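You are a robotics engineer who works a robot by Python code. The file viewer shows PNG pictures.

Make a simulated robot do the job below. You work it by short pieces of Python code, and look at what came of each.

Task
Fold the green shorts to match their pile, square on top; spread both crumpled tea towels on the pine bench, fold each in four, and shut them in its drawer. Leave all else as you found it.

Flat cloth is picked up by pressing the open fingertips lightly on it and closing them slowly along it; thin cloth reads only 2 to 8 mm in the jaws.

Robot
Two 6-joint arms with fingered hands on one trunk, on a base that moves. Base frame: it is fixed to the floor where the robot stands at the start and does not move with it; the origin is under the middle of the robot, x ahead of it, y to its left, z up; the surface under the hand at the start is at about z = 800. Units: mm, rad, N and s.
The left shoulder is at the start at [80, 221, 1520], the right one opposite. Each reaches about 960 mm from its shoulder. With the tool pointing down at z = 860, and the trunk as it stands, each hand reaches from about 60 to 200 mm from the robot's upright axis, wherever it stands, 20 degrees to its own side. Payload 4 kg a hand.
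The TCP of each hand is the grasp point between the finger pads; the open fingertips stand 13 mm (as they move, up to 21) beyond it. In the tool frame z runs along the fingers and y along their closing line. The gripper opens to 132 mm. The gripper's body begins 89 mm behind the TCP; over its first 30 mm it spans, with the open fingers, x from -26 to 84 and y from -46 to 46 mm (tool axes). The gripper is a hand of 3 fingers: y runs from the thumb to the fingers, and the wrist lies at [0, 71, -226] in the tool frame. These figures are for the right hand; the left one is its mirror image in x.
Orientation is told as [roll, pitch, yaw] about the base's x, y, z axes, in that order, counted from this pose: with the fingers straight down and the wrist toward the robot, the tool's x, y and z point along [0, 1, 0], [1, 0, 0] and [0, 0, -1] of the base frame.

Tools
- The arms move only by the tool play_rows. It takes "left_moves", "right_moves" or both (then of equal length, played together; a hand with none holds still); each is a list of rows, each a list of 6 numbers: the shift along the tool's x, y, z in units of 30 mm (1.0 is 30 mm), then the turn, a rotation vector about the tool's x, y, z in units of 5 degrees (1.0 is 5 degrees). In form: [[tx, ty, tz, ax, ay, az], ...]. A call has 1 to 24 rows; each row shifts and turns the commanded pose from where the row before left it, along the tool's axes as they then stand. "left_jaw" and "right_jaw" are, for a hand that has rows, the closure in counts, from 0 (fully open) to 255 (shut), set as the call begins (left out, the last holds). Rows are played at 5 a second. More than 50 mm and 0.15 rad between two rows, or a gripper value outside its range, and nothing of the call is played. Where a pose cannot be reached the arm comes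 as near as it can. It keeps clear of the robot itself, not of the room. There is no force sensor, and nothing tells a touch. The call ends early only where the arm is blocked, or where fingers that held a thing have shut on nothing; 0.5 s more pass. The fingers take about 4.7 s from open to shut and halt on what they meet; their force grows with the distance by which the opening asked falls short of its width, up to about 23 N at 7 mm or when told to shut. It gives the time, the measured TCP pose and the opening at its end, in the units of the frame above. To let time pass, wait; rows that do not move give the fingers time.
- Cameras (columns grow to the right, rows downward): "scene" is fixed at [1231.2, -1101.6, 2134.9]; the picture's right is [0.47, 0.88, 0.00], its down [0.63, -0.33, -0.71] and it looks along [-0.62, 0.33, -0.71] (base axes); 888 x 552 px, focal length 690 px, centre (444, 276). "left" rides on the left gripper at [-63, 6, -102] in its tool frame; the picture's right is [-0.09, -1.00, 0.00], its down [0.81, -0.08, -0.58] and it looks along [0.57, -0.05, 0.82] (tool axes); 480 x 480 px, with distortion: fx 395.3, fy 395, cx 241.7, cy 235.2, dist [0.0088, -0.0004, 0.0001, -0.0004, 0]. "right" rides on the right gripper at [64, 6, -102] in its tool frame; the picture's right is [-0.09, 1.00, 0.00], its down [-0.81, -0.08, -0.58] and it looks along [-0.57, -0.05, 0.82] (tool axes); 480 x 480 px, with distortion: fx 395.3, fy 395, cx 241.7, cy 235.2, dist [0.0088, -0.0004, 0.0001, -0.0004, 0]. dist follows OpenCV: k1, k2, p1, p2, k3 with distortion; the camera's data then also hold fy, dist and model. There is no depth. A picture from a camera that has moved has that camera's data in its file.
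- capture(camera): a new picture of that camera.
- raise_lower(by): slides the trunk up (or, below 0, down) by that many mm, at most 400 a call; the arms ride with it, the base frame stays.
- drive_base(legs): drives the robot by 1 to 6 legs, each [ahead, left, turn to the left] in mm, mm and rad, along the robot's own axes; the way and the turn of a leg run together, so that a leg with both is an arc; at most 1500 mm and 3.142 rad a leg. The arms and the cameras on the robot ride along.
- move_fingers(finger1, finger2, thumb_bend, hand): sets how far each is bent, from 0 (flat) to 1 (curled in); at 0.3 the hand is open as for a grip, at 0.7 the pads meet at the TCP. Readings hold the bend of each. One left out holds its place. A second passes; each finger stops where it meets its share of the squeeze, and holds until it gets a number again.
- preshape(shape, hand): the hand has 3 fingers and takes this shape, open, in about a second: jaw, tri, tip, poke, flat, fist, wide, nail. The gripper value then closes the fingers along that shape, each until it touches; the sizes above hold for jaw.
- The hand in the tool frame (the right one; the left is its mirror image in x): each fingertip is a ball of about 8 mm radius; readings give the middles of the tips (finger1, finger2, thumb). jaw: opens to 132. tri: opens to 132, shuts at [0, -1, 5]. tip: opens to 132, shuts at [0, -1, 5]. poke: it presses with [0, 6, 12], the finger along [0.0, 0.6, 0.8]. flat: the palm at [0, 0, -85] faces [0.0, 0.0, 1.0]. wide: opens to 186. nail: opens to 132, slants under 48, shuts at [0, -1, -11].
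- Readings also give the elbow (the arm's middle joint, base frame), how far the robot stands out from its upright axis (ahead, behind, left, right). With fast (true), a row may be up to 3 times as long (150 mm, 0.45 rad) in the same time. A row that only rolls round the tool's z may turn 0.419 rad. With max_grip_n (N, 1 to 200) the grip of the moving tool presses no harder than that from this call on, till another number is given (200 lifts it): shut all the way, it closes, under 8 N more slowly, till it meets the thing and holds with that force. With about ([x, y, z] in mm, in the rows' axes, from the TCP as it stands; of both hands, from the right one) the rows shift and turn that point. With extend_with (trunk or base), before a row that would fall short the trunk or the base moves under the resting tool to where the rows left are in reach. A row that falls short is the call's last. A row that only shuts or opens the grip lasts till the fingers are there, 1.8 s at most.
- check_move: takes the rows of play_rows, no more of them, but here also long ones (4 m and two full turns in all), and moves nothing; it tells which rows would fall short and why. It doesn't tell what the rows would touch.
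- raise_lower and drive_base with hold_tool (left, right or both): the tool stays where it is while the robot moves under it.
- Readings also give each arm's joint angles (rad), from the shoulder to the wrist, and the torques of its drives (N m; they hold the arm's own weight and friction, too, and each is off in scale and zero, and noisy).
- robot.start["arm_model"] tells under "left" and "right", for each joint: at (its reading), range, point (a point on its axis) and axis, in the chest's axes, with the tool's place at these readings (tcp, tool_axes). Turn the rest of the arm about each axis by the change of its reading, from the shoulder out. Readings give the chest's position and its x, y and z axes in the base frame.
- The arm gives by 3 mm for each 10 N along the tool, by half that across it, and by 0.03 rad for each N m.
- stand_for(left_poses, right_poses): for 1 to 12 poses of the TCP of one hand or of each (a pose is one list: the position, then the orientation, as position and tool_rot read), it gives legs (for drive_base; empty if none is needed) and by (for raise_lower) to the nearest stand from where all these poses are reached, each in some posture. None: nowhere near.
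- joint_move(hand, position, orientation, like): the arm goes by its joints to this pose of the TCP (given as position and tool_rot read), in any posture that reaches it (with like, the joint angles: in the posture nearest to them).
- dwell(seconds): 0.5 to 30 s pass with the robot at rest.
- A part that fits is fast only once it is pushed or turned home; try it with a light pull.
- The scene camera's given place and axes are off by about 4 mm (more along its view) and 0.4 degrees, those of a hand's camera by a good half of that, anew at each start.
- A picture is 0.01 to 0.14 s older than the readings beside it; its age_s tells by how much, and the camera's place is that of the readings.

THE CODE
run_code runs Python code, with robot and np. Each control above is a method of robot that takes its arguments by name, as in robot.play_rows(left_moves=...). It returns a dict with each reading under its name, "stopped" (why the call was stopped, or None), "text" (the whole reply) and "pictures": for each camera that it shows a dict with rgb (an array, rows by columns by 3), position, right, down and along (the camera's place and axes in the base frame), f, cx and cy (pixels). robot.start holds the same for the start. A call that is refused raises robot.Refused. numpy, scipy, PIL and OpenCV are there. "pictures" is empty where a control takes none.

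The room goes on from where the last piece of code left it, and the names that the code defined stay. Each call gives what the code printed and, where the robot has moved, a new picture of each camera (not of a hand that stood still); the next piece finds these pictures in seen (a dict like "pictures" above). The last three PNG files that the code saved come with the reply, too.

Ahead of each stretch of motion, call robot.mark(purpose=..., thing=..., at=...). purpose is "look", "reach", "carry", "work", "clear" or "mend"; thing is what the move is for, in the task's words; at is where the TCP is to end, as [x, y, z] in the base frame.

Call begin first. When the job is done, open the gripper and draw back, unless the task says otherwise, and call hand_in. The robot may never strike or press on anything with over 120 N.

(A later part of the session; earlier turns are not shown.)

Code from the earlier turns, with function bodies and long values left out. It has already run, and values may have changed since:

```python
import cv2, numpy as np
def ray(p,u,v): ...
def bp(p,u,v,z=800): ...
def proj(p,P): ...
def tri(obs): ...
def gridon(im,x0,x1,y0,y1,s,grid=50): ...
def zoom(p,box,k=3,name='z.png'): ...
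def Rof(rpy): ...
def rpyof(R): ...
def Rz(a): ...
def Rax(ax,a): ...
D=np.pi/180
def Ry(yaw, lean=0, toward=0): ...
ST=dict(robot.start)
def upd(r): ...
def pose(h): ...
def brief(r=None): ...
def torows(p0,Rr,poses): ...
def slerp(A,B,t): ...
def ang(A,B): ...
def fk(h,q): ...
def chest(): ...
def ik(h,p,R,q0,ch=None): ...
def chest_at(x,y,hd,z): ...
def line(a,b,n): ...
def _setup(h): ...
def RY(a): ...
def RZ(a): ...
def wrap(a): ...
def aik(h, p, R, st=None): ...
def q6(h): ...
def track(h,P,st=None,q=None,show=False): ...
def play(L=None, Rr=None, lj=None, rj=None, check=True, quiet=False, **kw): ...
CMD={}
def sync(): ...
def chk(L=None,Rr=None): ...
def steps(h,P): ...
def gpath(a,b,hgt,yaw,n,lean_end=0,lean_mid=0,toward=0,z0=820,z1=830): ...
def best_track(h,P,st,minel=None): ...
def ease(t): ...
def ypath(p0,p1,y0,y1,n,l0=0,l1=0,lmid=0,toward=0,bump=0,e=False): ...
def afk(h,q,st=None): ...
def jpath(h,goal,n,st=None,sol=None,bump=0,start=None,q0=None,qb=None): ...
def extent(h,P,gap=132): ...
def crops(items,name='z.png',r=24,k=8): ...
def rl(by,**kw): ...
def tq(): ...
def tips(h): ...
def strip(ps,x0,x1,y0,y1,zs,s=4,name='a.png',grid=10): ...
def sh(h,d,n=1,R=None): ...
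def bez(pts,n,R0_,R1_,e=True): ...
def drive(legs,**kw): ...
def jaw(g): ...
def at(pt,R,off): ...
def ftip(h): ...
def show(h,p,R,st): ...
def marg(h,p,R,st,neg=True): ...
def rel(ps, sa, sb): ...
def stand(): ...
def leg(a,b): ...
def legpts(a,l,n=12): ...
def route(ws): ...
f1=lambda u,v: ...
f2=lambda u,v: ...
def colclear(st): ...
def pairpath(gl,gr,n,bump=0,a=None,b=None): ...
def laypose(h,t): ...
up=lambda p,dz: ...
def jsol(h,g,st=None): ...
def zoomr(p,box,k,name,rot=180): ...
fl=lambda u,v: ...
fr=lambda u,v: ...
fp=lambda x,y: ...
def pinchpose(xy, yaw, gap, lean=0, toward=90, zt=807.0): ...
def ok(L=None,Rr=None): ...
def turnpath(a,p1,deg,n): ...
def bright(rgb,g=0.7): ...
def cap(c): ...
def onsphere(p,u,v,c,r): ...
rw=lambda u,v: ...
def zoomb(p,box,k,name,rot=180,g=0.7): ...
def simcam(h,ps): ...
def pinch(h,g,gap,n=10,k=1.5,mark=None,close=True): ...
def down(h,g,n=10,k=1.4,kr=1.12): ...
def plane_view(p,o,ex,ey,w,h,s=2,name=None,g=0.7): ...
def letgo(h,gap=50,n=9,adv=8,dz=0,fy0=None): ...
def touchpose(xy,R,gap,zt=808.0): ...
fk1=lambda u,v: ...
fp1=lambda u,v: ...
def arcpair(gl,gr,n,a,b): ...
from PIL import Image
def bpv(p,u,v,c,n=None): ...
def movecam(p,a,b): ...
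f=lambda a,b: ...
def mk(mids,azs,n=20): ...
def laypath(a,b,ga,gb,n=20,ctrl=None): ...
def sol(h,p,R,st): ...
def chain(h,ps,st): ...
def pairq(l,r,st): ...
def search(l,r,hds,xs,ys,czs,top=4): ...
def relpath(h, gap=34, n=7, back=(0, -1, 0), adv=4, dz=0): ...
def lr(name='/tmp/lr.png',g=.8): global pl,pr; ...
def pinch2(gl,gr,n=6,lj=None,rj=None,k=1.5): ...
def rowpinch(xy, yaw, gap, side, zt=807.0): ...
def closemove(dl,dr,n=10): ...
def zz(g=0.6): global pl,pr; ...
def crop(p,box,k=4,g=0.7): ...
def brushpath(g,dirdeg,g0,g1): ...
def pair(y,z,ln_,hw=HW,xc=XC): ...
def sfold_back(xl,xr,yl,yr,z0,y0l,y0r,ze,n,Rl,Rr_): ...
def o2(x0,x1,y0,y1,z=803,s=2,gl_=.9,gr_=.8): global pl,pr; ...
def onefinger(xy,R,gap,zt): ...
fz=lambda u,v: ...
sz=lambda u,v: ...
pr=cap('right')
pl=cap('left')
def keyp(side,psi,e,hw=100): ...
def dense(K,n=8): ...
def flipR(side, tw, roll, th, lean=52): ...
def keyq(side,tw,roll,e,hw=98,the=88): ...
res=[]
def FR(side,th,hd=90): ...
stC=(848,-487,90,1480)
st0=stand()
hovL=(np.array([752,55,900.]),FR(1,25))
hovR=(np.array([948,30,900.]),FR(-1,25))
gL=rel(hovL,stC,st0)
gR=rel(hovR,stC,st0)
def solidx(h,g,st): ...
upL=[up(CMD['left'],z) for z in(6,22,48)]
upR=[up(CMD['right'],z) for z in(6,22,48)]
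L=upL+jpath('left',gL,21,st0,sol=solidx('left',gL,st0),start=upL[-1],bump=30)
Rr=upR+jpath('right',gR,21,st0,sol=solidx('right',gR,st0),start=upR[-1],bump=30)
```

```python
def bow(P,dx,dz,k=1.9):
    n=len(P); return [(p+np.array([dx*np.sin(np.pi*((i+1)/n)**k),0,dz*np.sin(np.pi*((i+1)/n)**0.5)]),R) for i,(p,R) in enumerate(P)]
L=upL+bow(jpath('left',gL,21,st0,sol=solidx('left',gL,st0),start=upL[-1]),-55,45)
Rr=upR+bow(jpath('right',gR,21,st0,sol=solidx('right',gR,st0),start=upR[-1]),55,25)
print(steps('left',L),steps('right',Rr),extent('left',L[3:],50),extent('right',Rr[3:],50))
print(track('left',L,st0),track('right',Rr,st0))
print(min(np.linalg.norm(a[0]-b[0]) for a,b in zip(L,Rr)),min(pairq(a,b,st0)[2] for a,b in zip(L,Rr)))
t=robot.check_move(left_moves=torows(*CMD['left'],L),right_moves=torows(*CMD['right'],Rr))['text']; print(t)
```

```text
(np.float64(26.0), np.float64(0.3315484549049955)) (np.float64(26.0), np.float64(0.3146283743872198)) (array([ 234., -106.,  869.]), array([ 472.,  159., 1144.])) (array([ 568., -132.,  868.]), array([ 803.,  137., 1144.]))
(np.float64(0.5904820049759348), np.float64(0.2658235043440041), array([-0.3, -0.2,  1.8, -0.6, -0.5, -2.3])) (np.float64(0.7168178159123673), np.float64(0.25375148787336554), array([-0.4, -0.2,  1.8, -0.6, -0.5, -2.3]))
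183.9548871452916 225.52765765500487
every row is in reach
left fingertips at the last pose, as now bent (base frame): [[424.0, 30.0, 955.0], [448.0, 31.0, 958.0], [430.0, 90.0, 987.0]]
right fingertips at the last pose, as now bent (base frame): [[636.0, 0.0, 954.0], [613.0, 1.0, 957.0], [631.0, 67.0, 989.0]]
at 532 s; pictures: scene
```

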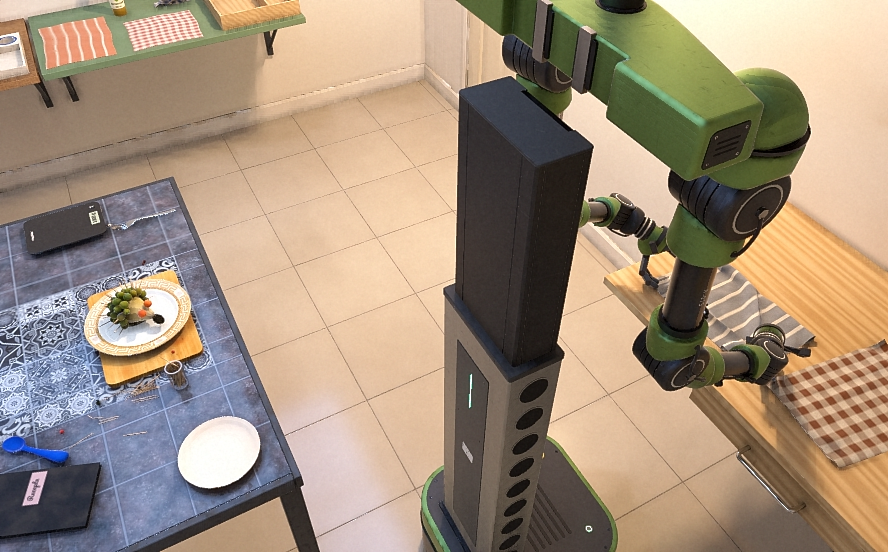

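```python
robot.mark(purpose='reach',thing='checked tea towel',at=[752,55,900])
r=play(L,Rr,lj=jaw(44),rj=jaw(44),fast=True)
o2(280,780,-100,330,z=804,s=1.8)
```

```text
left [432.6  57.8 975.8] [  8.8  26.  -84.4] gap 44.8 q [-0.35, -0.18, 0.0, 1.76, -0.61, -0.52, -2.32]
right [628.4  31.5 976.9] [ -8.7  26.1 -95.6] gap 43.5 q [-0.36, -0.24, 0.0, 1.82, -0.64, -0.52, -2.29]
base [531.0, -480.0, 1.569] chest [527.8, -481.6, 1554.6] t 538.0
left err [ 0.3 -0.3  1.2] ang 0.001
right err [ 0.1 -1.4  2.3] ang 0.001
at 538 s; pictures: scene, right, left, o.png
```

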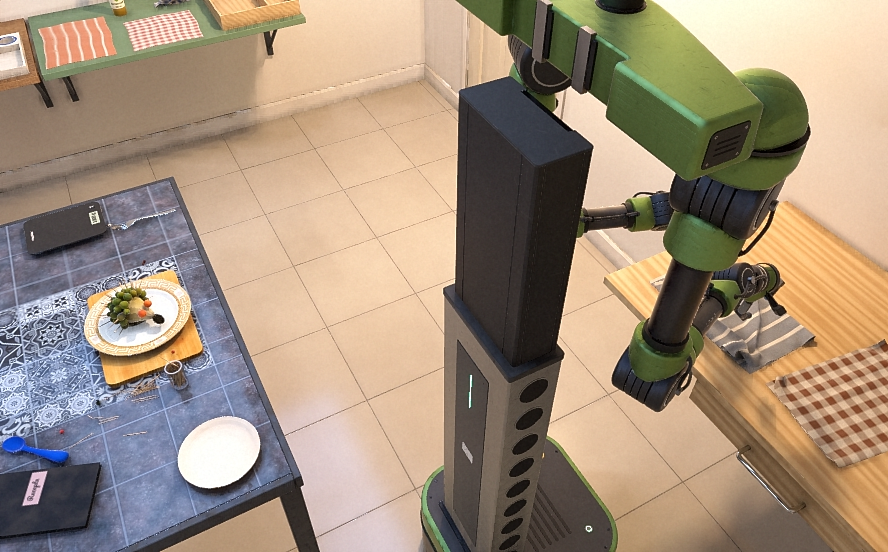

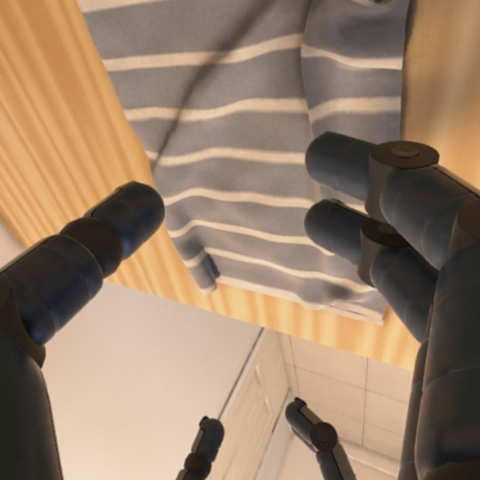

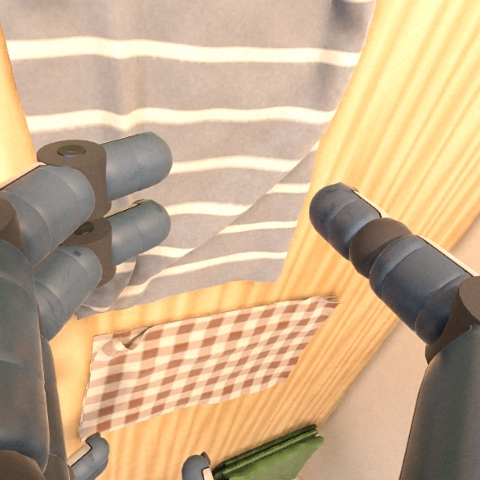

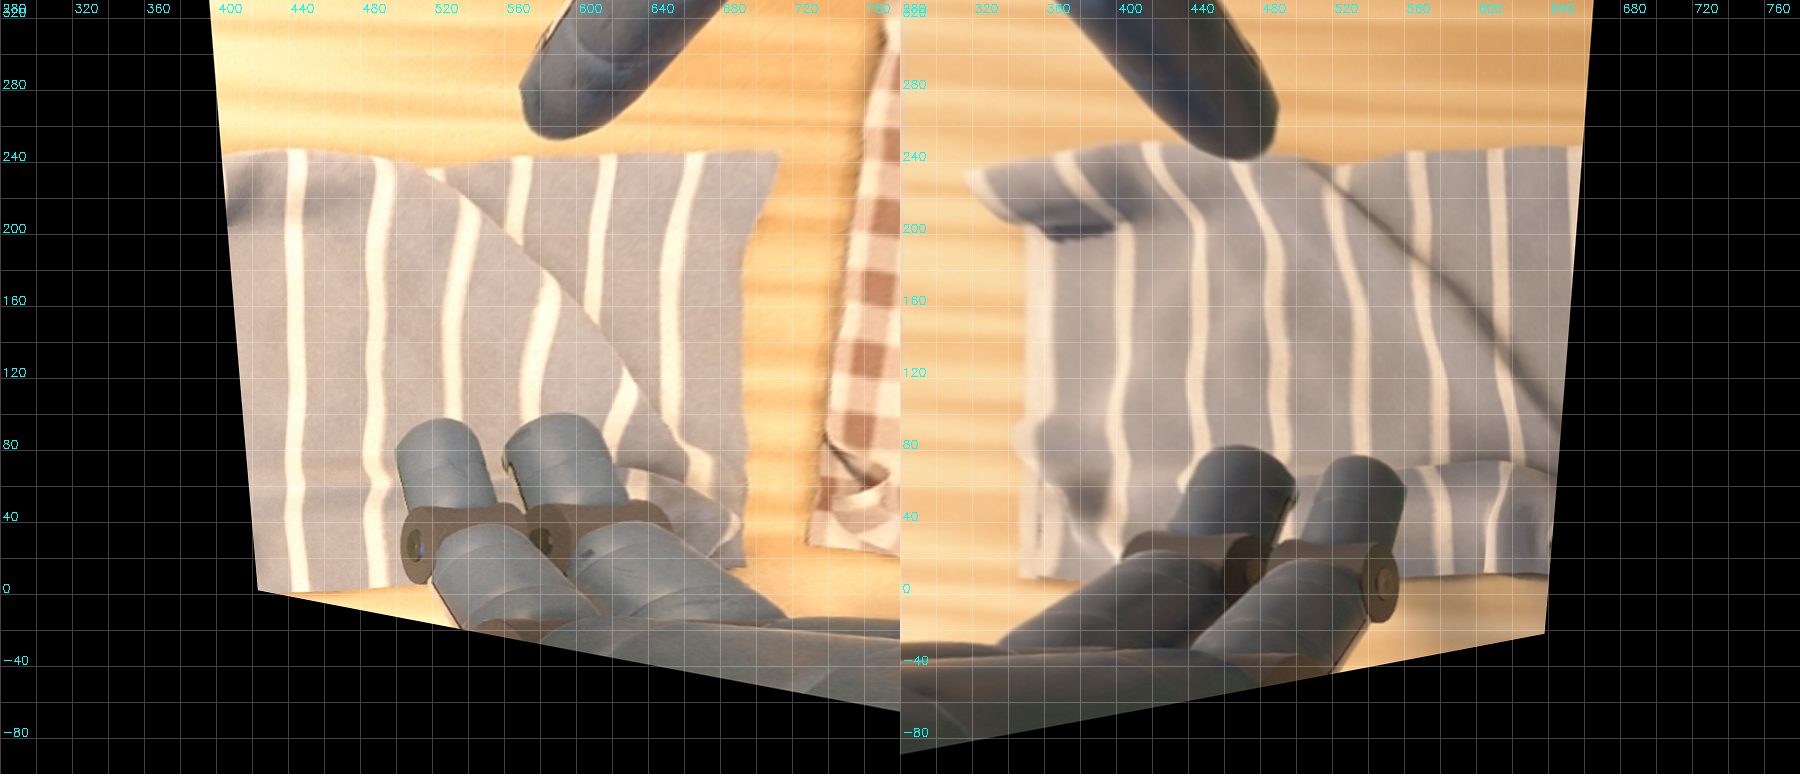

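```python
PS1=(pl,pr)
drive(route([(848,-487,90)]))
rl(1480-ST['chest position'][2]); sync(); brief()
o2(680,1080,-140,400,z=804,s=2)
```

```text
[  -2.3 -320.2    0. ] clear 239 ymin -487
left [744.8  55.1 975.5] [  9.1  26.  -84. ] gap 44.8 q [-0.35, -0.18, 0.0, 1.76, -0.61, -0.52, -2.32]
right [940.3  30.  977. ] [ -8.7  26.1 -95.3] gap 43.5 q [-0.36, -0.24, 0.0, 1.82, -0.64, -0.52, -2.28]
base [847.2, -485.9, 1.573] chest [841.4, -483.7, 1554.6] t 540.4
left [748.3  54.9 901.4] [  8.9  26.  -84. ] gap 44.8 q [-0.35, -0.18, 0.0, 1.76, -0.61, -0.52, -2.32]
right [943.4  30.  902.2] [ -8.9  26.1 -95.4] gap 43.5 q [-0.36, -0.24, 0.0, 1.82, -0.64, -0.52, -2.28]
base [844.9, -486.7, 1.576] chest [846.0, -483.8, 1480.5] t 542.0
at 542 s; pictures: scene, right, left, o.png
```

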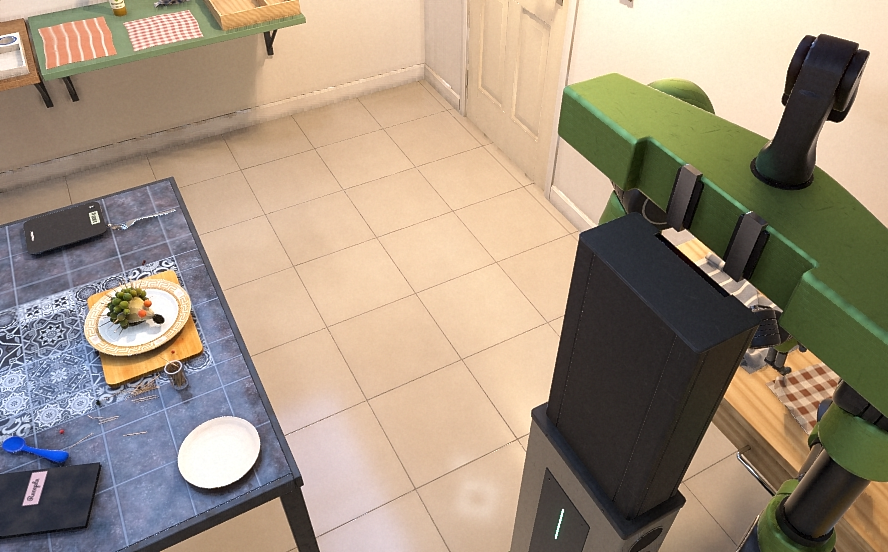

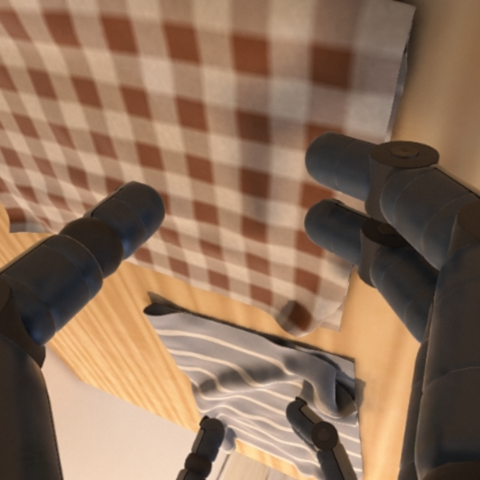

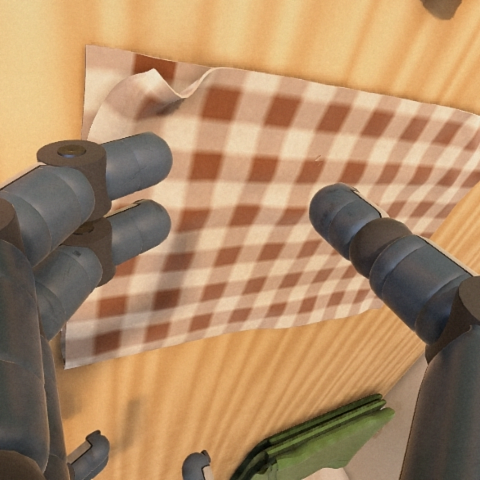

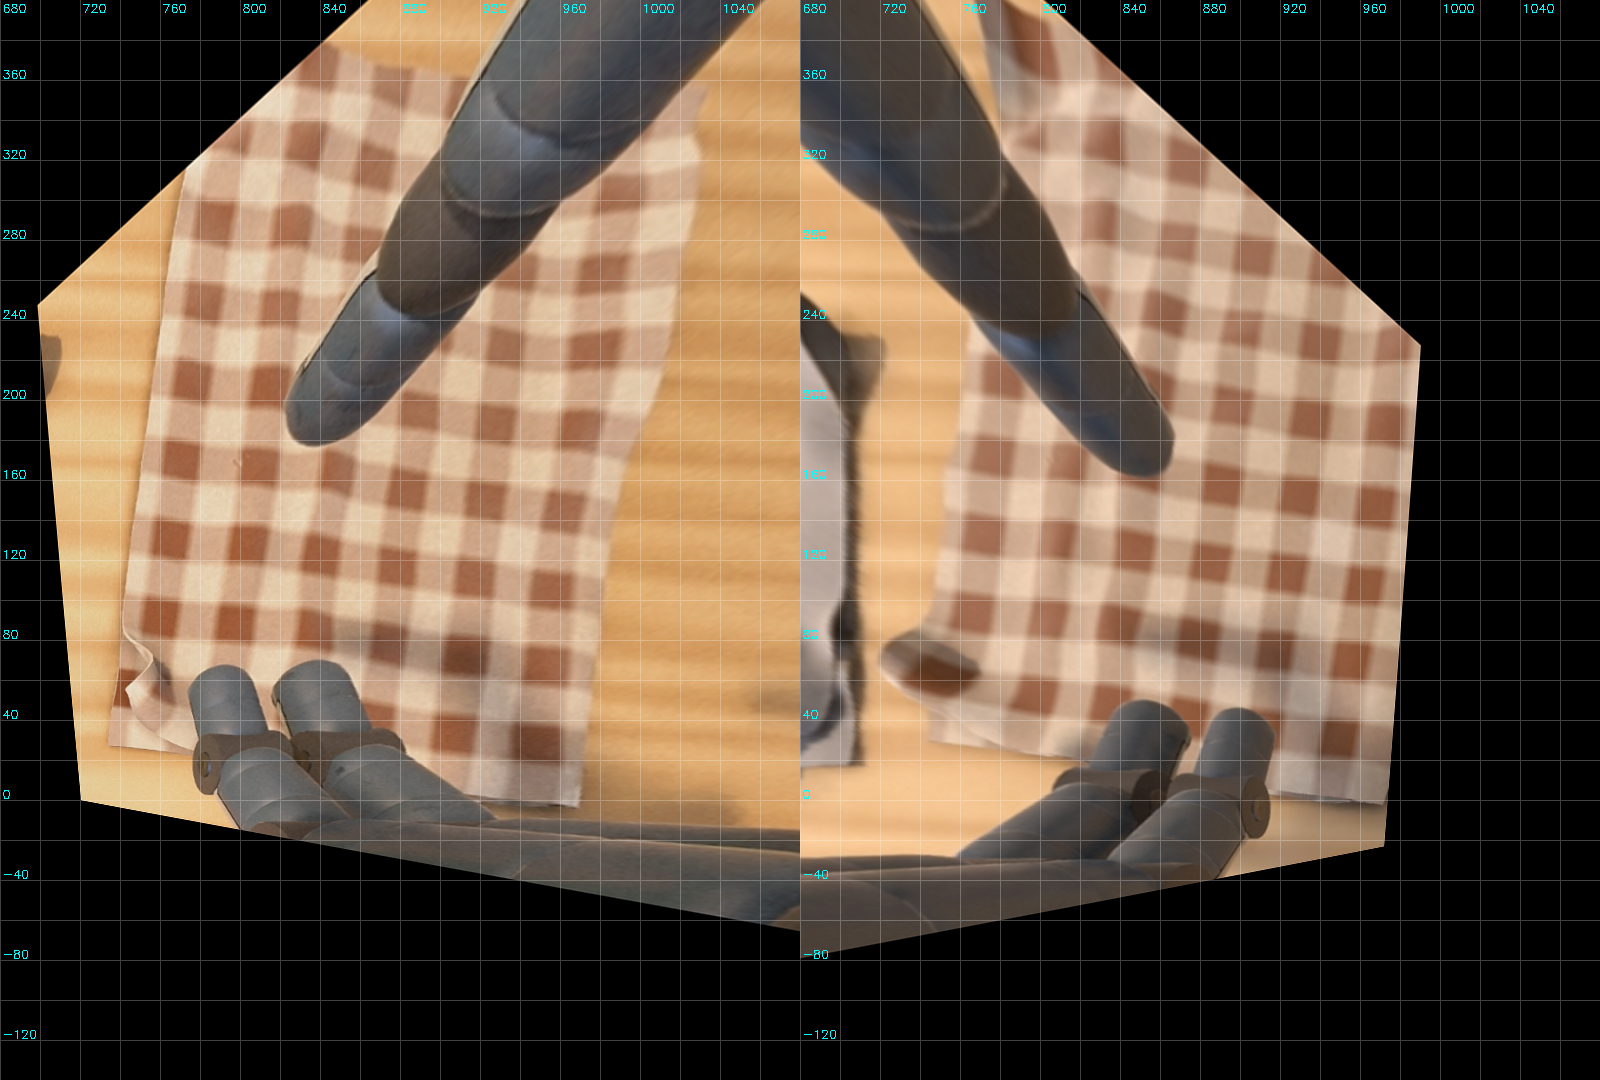

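```python
a=crop(pl,(70,30,250,160),k=5,g=0.9); b=crop(pr,(240,260,370,360),k=6,g=0.6)
im=np.zeros((650,900+780,3),np.uint8); im[:650,:900]=a; im[:600,900:]=b
Image.fromarray(im).save('/tmp/z.png')
print(tri([(pl,153,69),(pr,297,337)]))
print(tri([(pl,85,45),(pr,339,329)]))
print(tri([(pl,65,368),(pr,415,6)]))
```

```text
(array([739.3,  56.2, 815.6]), [10.064938857052086, 5.162259285161621])
(array([736.6,  29.9, 796.8]), [4.009803190873284, 1.9990080725506072])
(array([970.8,  -2.3, 802.2]), [0.6075866874401131, 1.2009931996619345])
at 542 s; pictures: z.png
```

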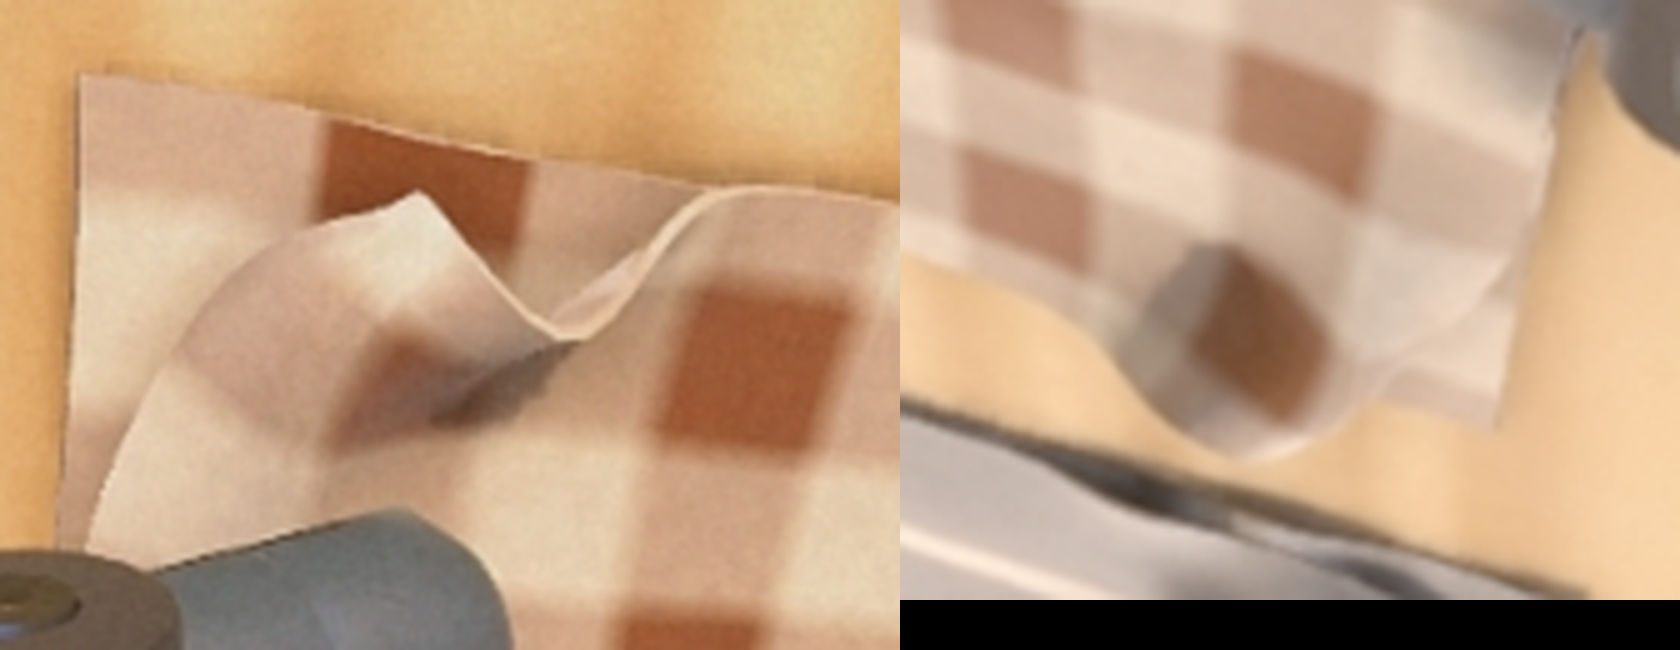

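```python
def fingerpose(xy,R,gap,zt):
    u=gap/2+7.5; W=np.array([[12,u,5.4],[-12,u,5.4]])@R.T; k=int(np.argmin(W[:,2]))
    return np.array([xy[0]-W[k,0],xy[1]-W[k,1],zt-W[k,2]]),R
pL=fingerpose((780,65),FR(1,25),44,808.8); pR=fingerpose((950,42),FR(-1,25),44,808.4)
eL=fingerpose((760,-79),FR(1,25),44,808.8); eR=fingerpose((931.5,-78),FR(-1,25),44,808.4)
print(pairq(pL,pR,stand()),pairq(eL,eR,stand()))
L=down('left',pL,8); Rr=down('right',pR,8)
L2,R2=pairpath(eL,eR,16,a=pL,b=pR)
if ok(L+L2[:6],Rr+R2[:6]):
    robot.mark(purpose='work',thing='checked tea towel',at=[float(v) for v in eL[0]])
    play(L+L2[:6],Rr+R2[:6]); print(tips('left'),tips('right'))
    o2(680,1040,-160,200,z=803,s=2.4)
```

```text
(np.float64(1.1415984870632063), np.float64(1.0157066678886775), np.float64(182.13816390563002)) (np.float64(0.7929560782870848), np.float64(0.7913379698914766), np.float64(182.6063370160298))
left [781.6  43.1 829.1] [  8.8  25.9 -84.5] gap 44.8 q [-0.46, -0.13, 0.0, 1.5, -1.03, -0.45, -1.84]
right [935.6  27.  828.4] [ -8.8  26.1 -95.3] gap 43.5 q [-0.39, -0.2, 0.0, 1.57, -0.99, -0.4, -1.89]
base [844.9, -486.7, 1.576] chest [846.0, -484.0, 1480.5] t 545.4
left err [-0.4  0.6  0.9] ang 0.004
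right err [ 0.1 -0.3  0.6] ang 0.006
[[772.8  19.3 810.5]
 [796.6  19.1 812.7]
 [778.9  72.8 838.9]] [[944.8   2.9 809.5]
 [920.9   3.5 811.5]
 [938.   57.3 838.9]]
at 545 s; pictures: scene, right, left, o.png
```

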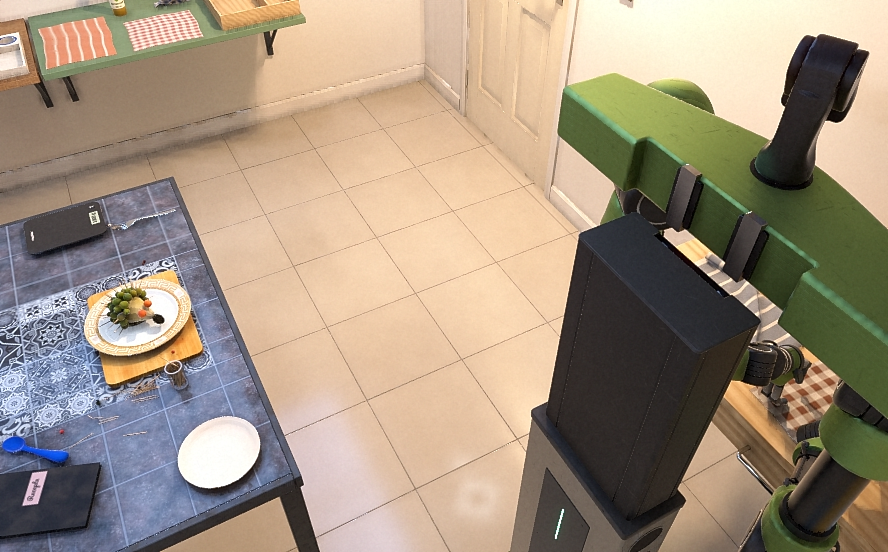

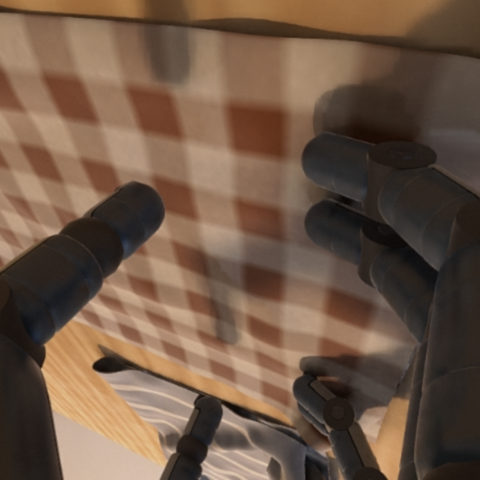

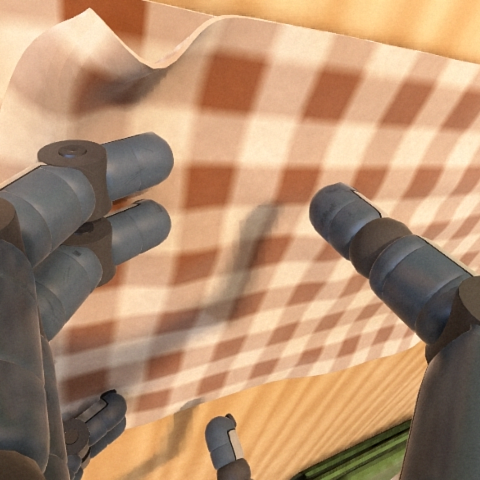

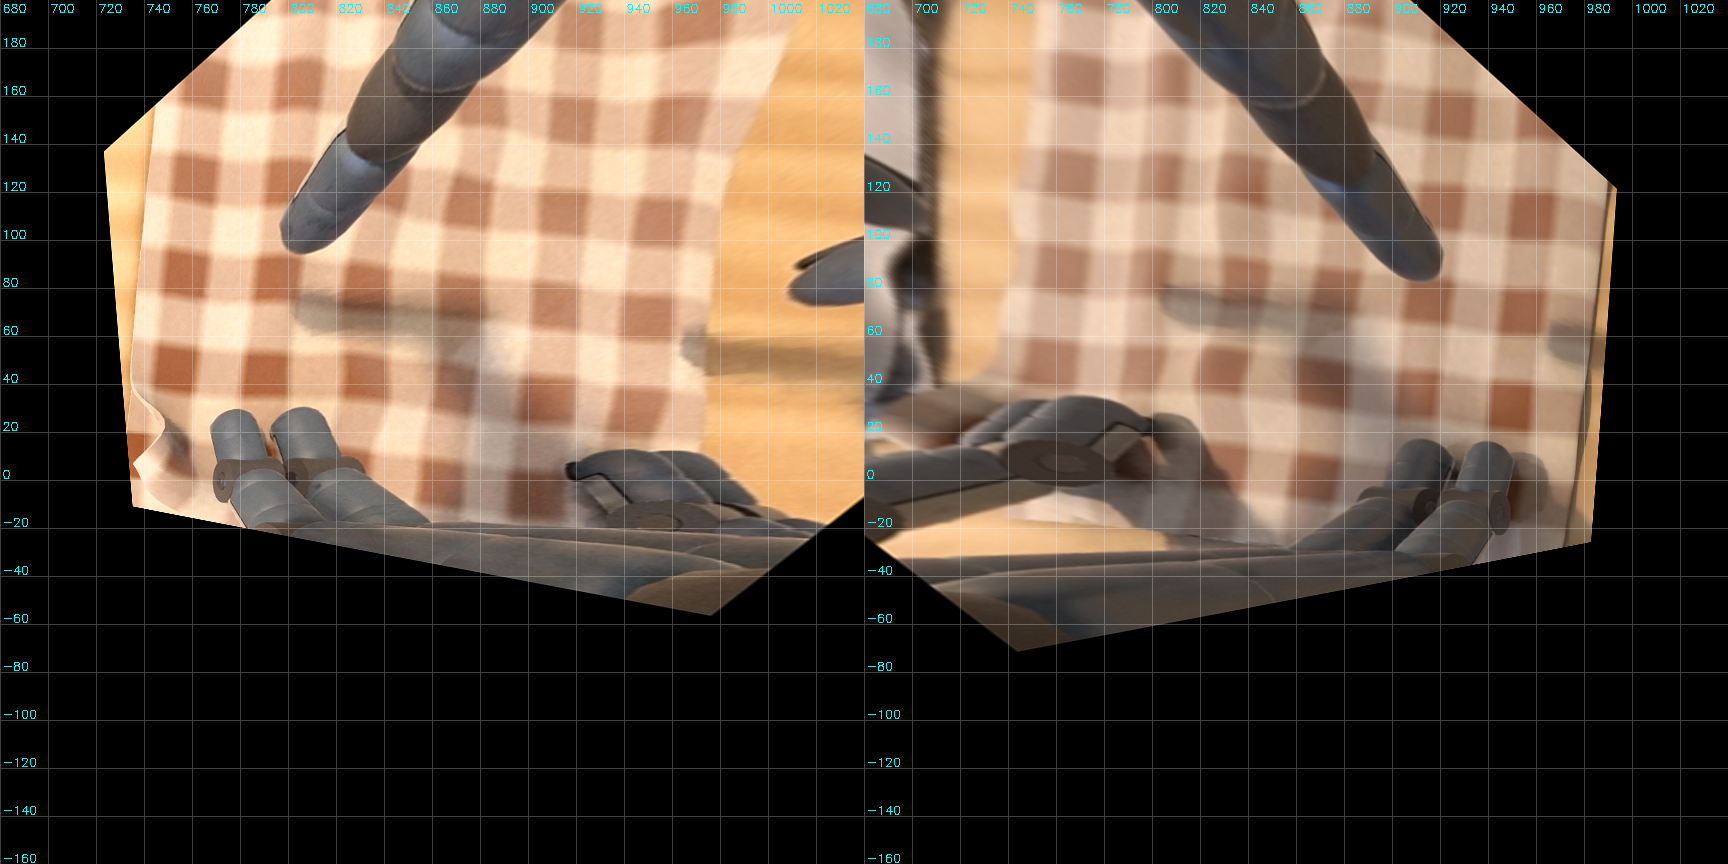

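```python
play(L2[6:],R2[6:]); print(tips('left'),tips('right'))
o2(680,1040,-160,200,z=801,s=2.4)
lr()
```

```text
left [768.4 -54.9 829.7] [  8.8  25.9 -84.6] gap 44.6 q [-0.59, -0.36, 0.0, 1.7, -1.17, -0.55, -1.64]
right [922.6 -54.  828.6] [ -8.7  26.1 -95.3] gap 42.9 q [-0.59, -0.37, 0.0, 1.7, -1.18, -0.55, -1.63]
base [844.9, -486.7, 1.576] chest [845.9, -485.0, 1480.5] t 548.1
left err [-0.3 -0.2  1.5] ang 0.004
right err [-0.2 -0.3  0.8] ang 0.005
[[759.4 -80.3 810.4]
 [783.4 -79.  813.3]
 [765.7 -25.2 839.5]] [[931.5 -77.6 809.1]
 [907.9 -77.6 811.7]
 [925.  -23.7 839. ]]
at 548 s; pictures: scene, right, left, o.png, lr.png
```

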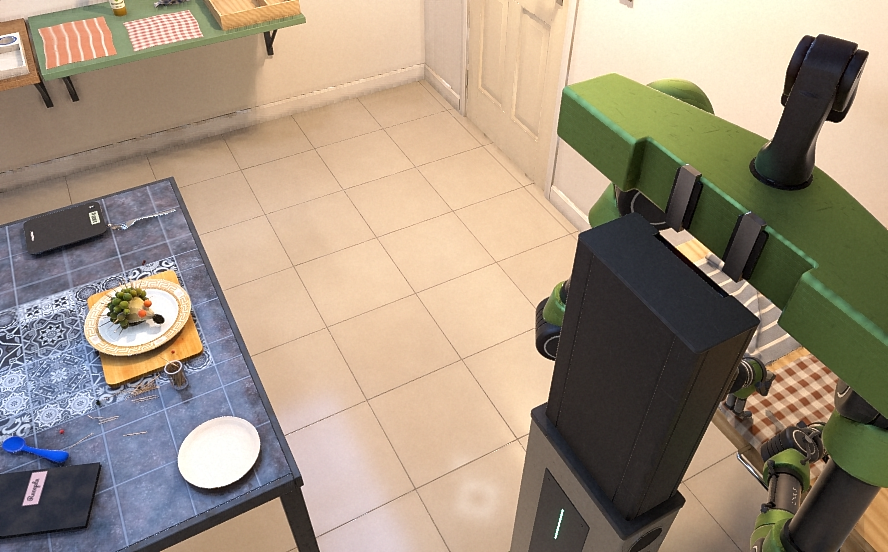

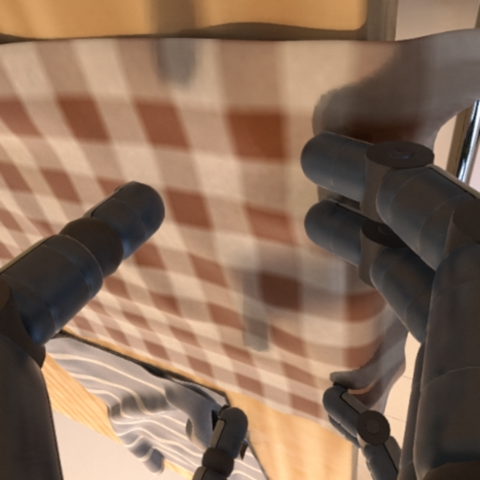

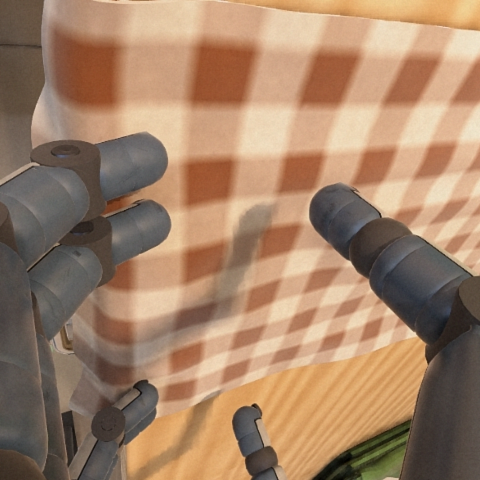

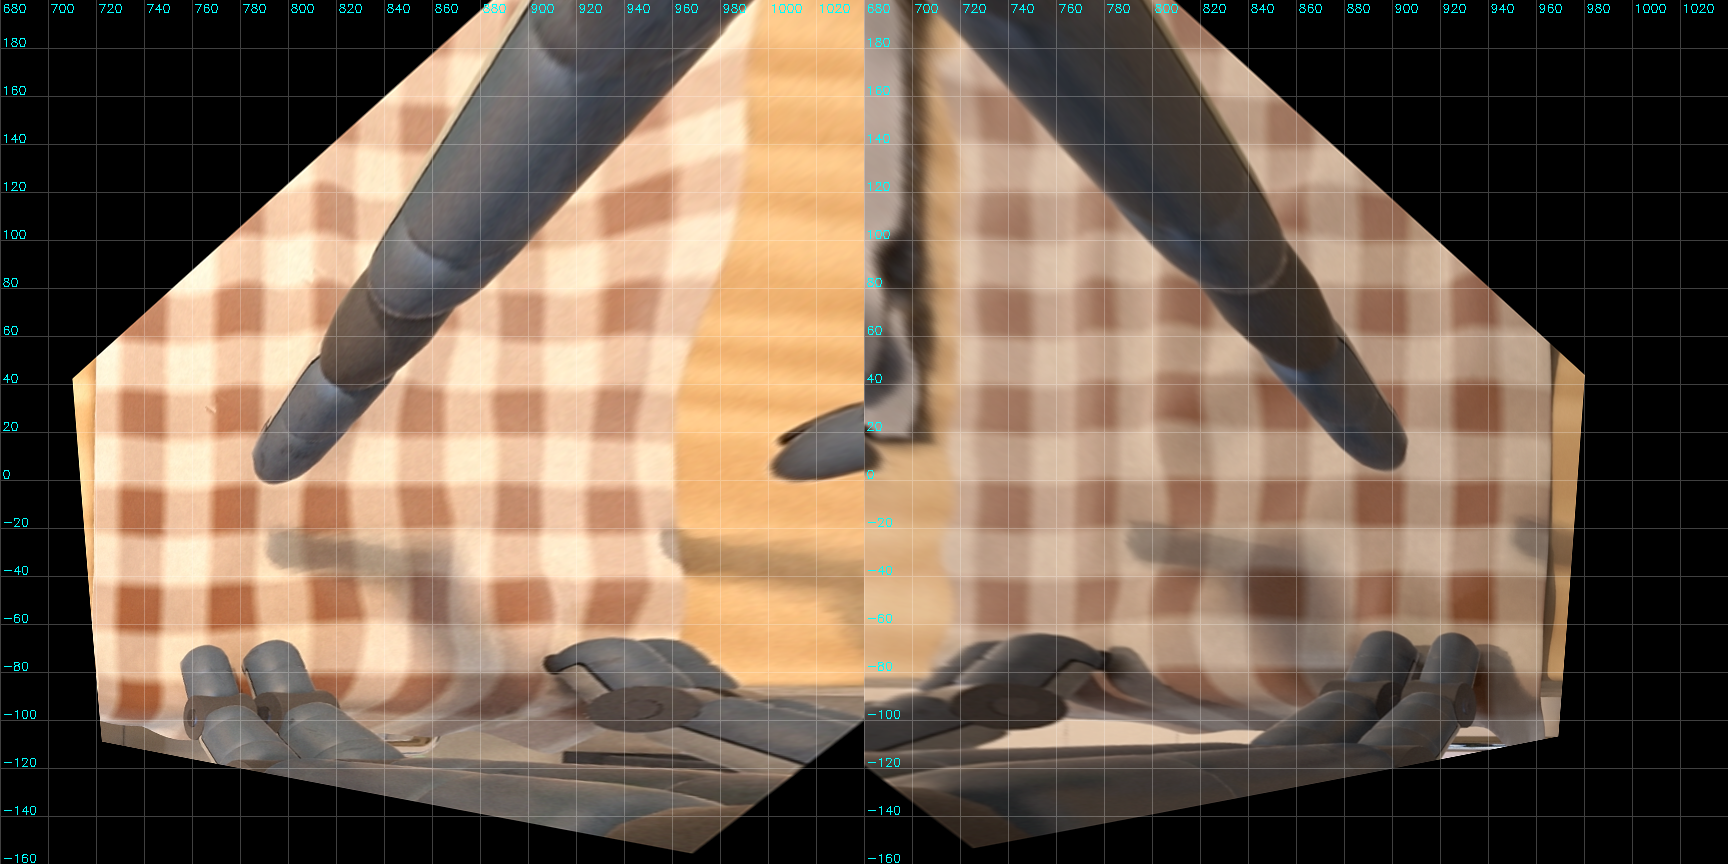

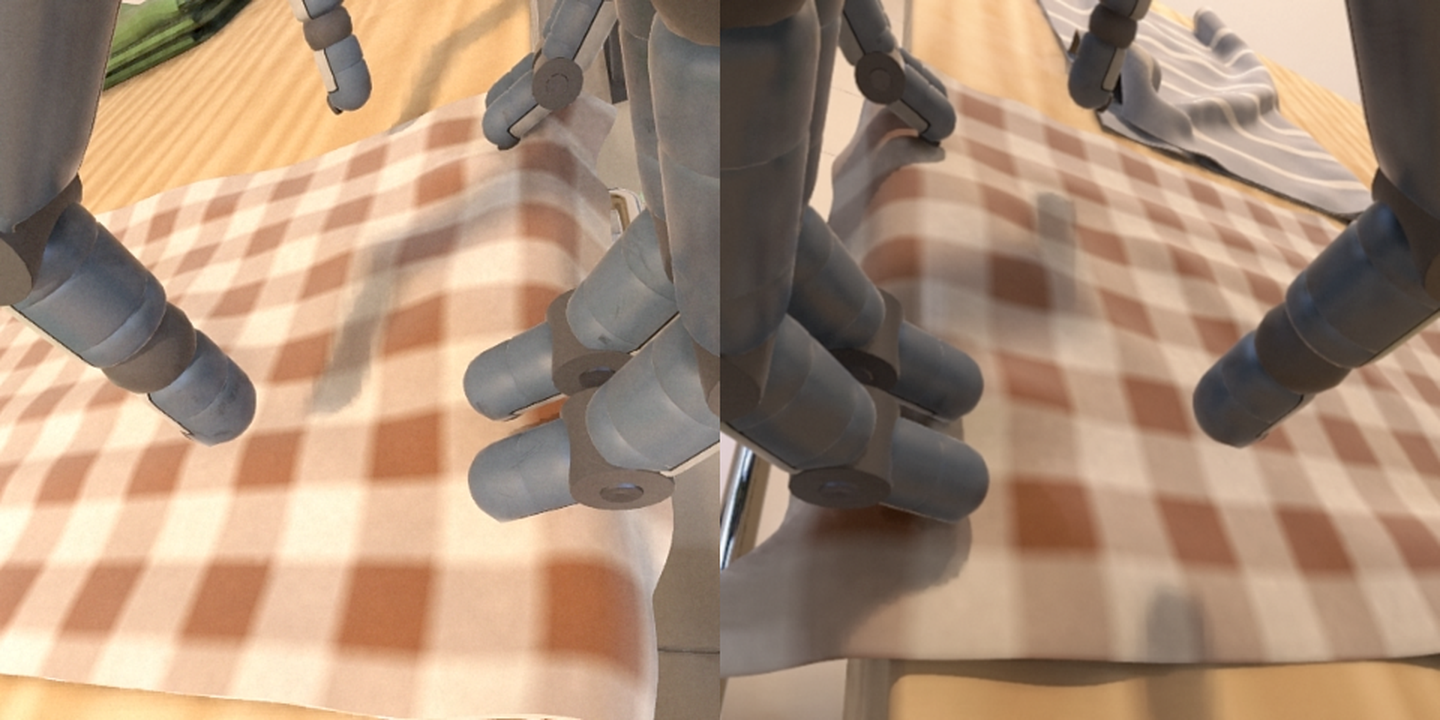

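```python
def pairpose(p,R,gap):
    # pose that puts the middle of the two fingertips at p
    u=gap/2+7.5; ez=5.4+2.5*0
    return np.array(p,float)-R@np.array([0,u,ez]),R
aL=pairpose((744,-140,783),FR(1,-10),60); aR=pairpose((936,-147,787),FR(-1,0),60)
def lift_to(h,g,n,c1=(0,0,26),c2=(0,-22,30)):
    a=CMD[h]; return bez([a[0],a[0]+np.array(c1,float),g[0]+np.array(c2,float),g[0]],n,a[1],g[1])
L=lift_to('left',aL,11); Rr=lift_to('right',aR,11)
for P in(L,Rr): print([ (R@np.array([0,34,5.4])+p)[1:].round().tolist() for p,R in P])
print(steps('left',L),track('left',L),track('right',Rr),pairq(aL,aR,stand()))
```

```text
[[-83.0, 812.0], [-87.0, 816.0], [-95.0, 818.0], [-103.0, 819.0], [-113.0, 818.0], [-123.0, 816.0], [-132.0, 812.0], [-140.0, 807.0], [-144.0, 800.0], [-143.0, 792.0], [-138.0, 786.0]]
[[-82.0, 812.0], [-87.0, 816.0], [-95.0, 819.0], [-104.0, 820.0], [-115.0, 820.0], [-125.0, 818.0], [-135.0, 815.0], [-144.0, 811.0], [-149.0, 804.0], [-149.0, 795.0], [-145.0, 790.0]]
(np.float64(12.082435496685726), np.float64(0.05553320347254699)) (np.float64(0.6447943790281809), np.float64(0.1389912590266198), array([-1.1, -0.4,  1.2, -2.1, -1.4, -0.6])) (np.float64(0.6306719797888408), np.float64(0.10376040443355361), array([-1.1, -0.5,  1.4, -1.9, -1.2, -0.7])) (np.float64(0.6553511624581532), np.float64(0.6803565207694258), np.float64(229.4178077415723))
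at 548 s; pictures: none, as the robot has not moved
```

```python
def lift_to(h,g,n,c1=(0,4,30),c2=(0,-22,36),z0=9):
    a=up(CMD[h],z0); return [a]+bez([a[0],a[0]+np.array(c1,float),g[0]+np.array(c2,float),g[0]],n,a[1],g[1])
L=lift_to('left',aL,11); Rr=lift_to('right',aR,11)
if ok(L,Rr):
    robot.mark(purpose='reach',thing='checked tea towel',at=[float(v) for v in aL[0]])
    play(L,Rr,lj=jaw(60),rj=jaw(60)); print(tips('left'),tips('right'))
    lr()
```

```text
left [ 739.6 -126.2  817.7] [ 15.4  60.8 -79.6] gap 60.2 q [-1.11, -0.42, 0.0, 1.24, -2.06, -1.36, -0.59]
right [ 939.1 -127.7  819.2] [-12.6  50.7 -98.2] gap 59.7 q [-1.09, -0.47, 0.0, 1.44, -1.89, -1.18, -0.76]
base [844.9, -486.7, 1.576] chest [845.9, -485.1, 1480.5] t 552.1
left err [-0.5  0.5 -0.6] ang 0.001
right err [-0.8  0.1 -0.2] ang 0.005
[[ 732.3 -139.8  780. ]
 [ 755.1 -141.2  784.2]
 [ 735.9 -103.5  849.7]] [[ 947.3 -148.1  784.3]
 [ 923.3 -147.   788. ]
 [ 942.5 -100.5  846.3]]
at 552 s; pictures: scene, right, left, lr.png
```

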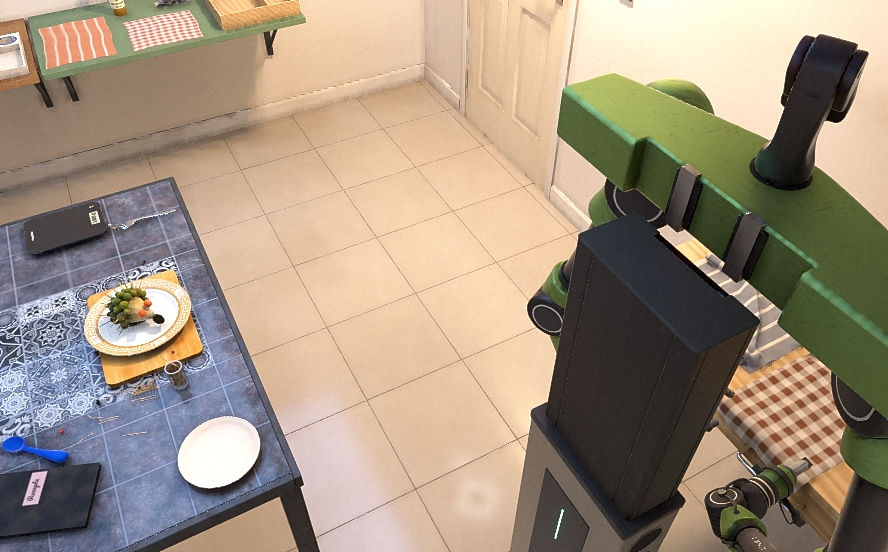

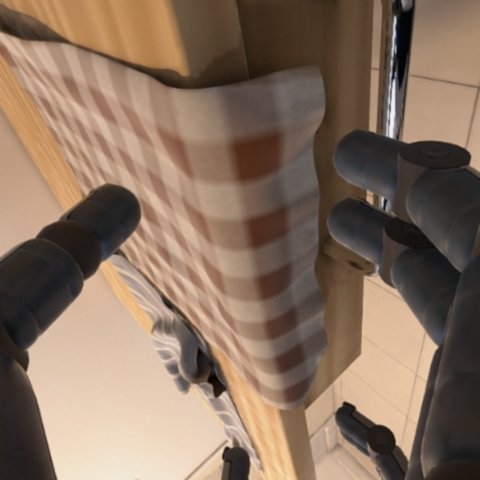

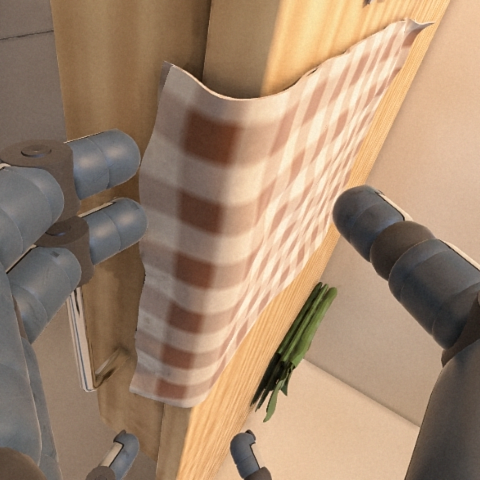

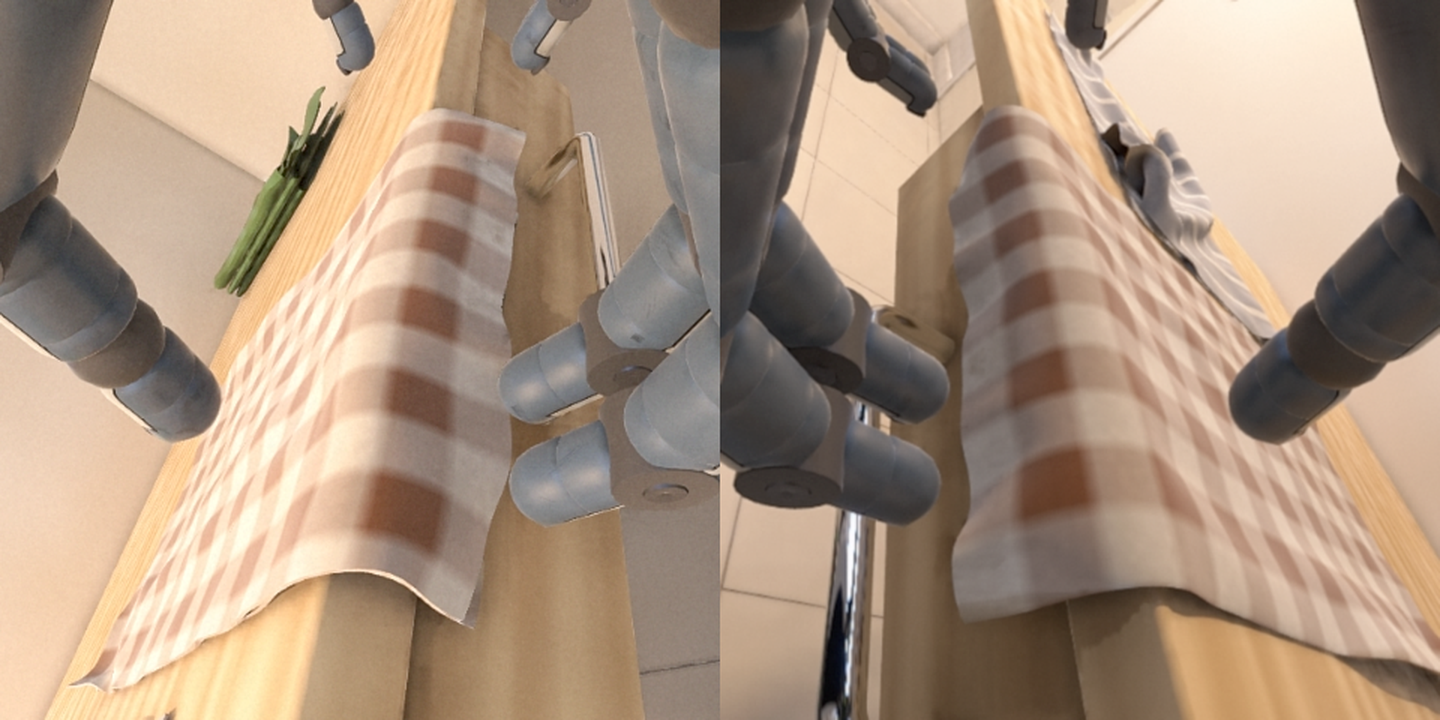

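```python
def onx(p,u,v,x):
    r=ray(p,u,v); o=np.array(p['position'],float); return o+r*(x-o[0])/r[0]
def ony(p,u,v,y):
    r=ray(p,u,v); o=np.array(p['position'],float); return o+r*(y-o[1])/r[1]
print('R corner',tri([(pl,129,391),(pr,319,66)]))
print('L corner',onx(pl,165,62,720),onx(pl,171,65,720),onx(pl,165,62,724))
print('L profile',[onx(pl,u,v,720).round().tolist() for u,v in((200,84),(225,97),(250,98),(275,95))])
print('R profile',[onx(pr,u,v,962).round().tolist() for u,v in((280,70),(245,80),(200,88),(170,86))])
print('bench edge L',bp(pl,272,40,800),bp(pl,278,5,800),'R',bp(pr,178,40,800),bp(pr,174,5,800))
print('bench lower edge',ony(pl,206,50,-85),ony(pr,241,40,-85))
print('flap edge L',[ony(pl,u,v,-108).round().tolist() for u,v in((157,110),(142,160),(139,220),(144,270))])
print('flap edge R',[ony(pr,u,v,-110).round().tolist() for u,v in((324,100),(313,145),(319,200),(315,270))])
Image.fromarray(np.hstack([crop(pl,(50,280,170,440),k=5,g=0.7),crop(pr,(310,150,430,310),k=5,g=0.6)])).save('/tmp/z.png')
```

```text
R corner (array([ 957.2, -104.4,  755.1]), [1.869511522538749, 3.6533815554791])
L corner [720.  -89.7 759.3] [720.  -90.2 762.4] [724.  -80.4 752.4]
L profile [[720.0, -96.0, 779.0], [720.0, -98.0, 791.0], [720.0, -91.0, 797.0], [720.0, -80.0, 802.0]]
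R profile [[962.0, -102.0, 774.0], [962.0, -96.0, 786.0], [962.0, -86.0, 798.0], [962.0, -72.0, 802.0]]
bench edge L [700.2 -89.6 800. ] [690.2 -90.8 800. ] R [978.4 -83.1 800. ] [988.8 -86.5 800. ]
bench lower edge [712.1 -85.  773.6] [970.9 -85.  776. ]
flap edge L [[729.0, -108.0, 770.0], [753.0, -108.0, 764.0], [784.0, -108.0, 763.0], [815.0, -108.0, 767.0]]
flap edge R [[947.0, -110.0, 761.0], [932.0, -110.0, 769.0], [904.0, -110.0, 767.0], [864.0, -110.0, 774.0]]
at 552 s; pictures: z.png
```

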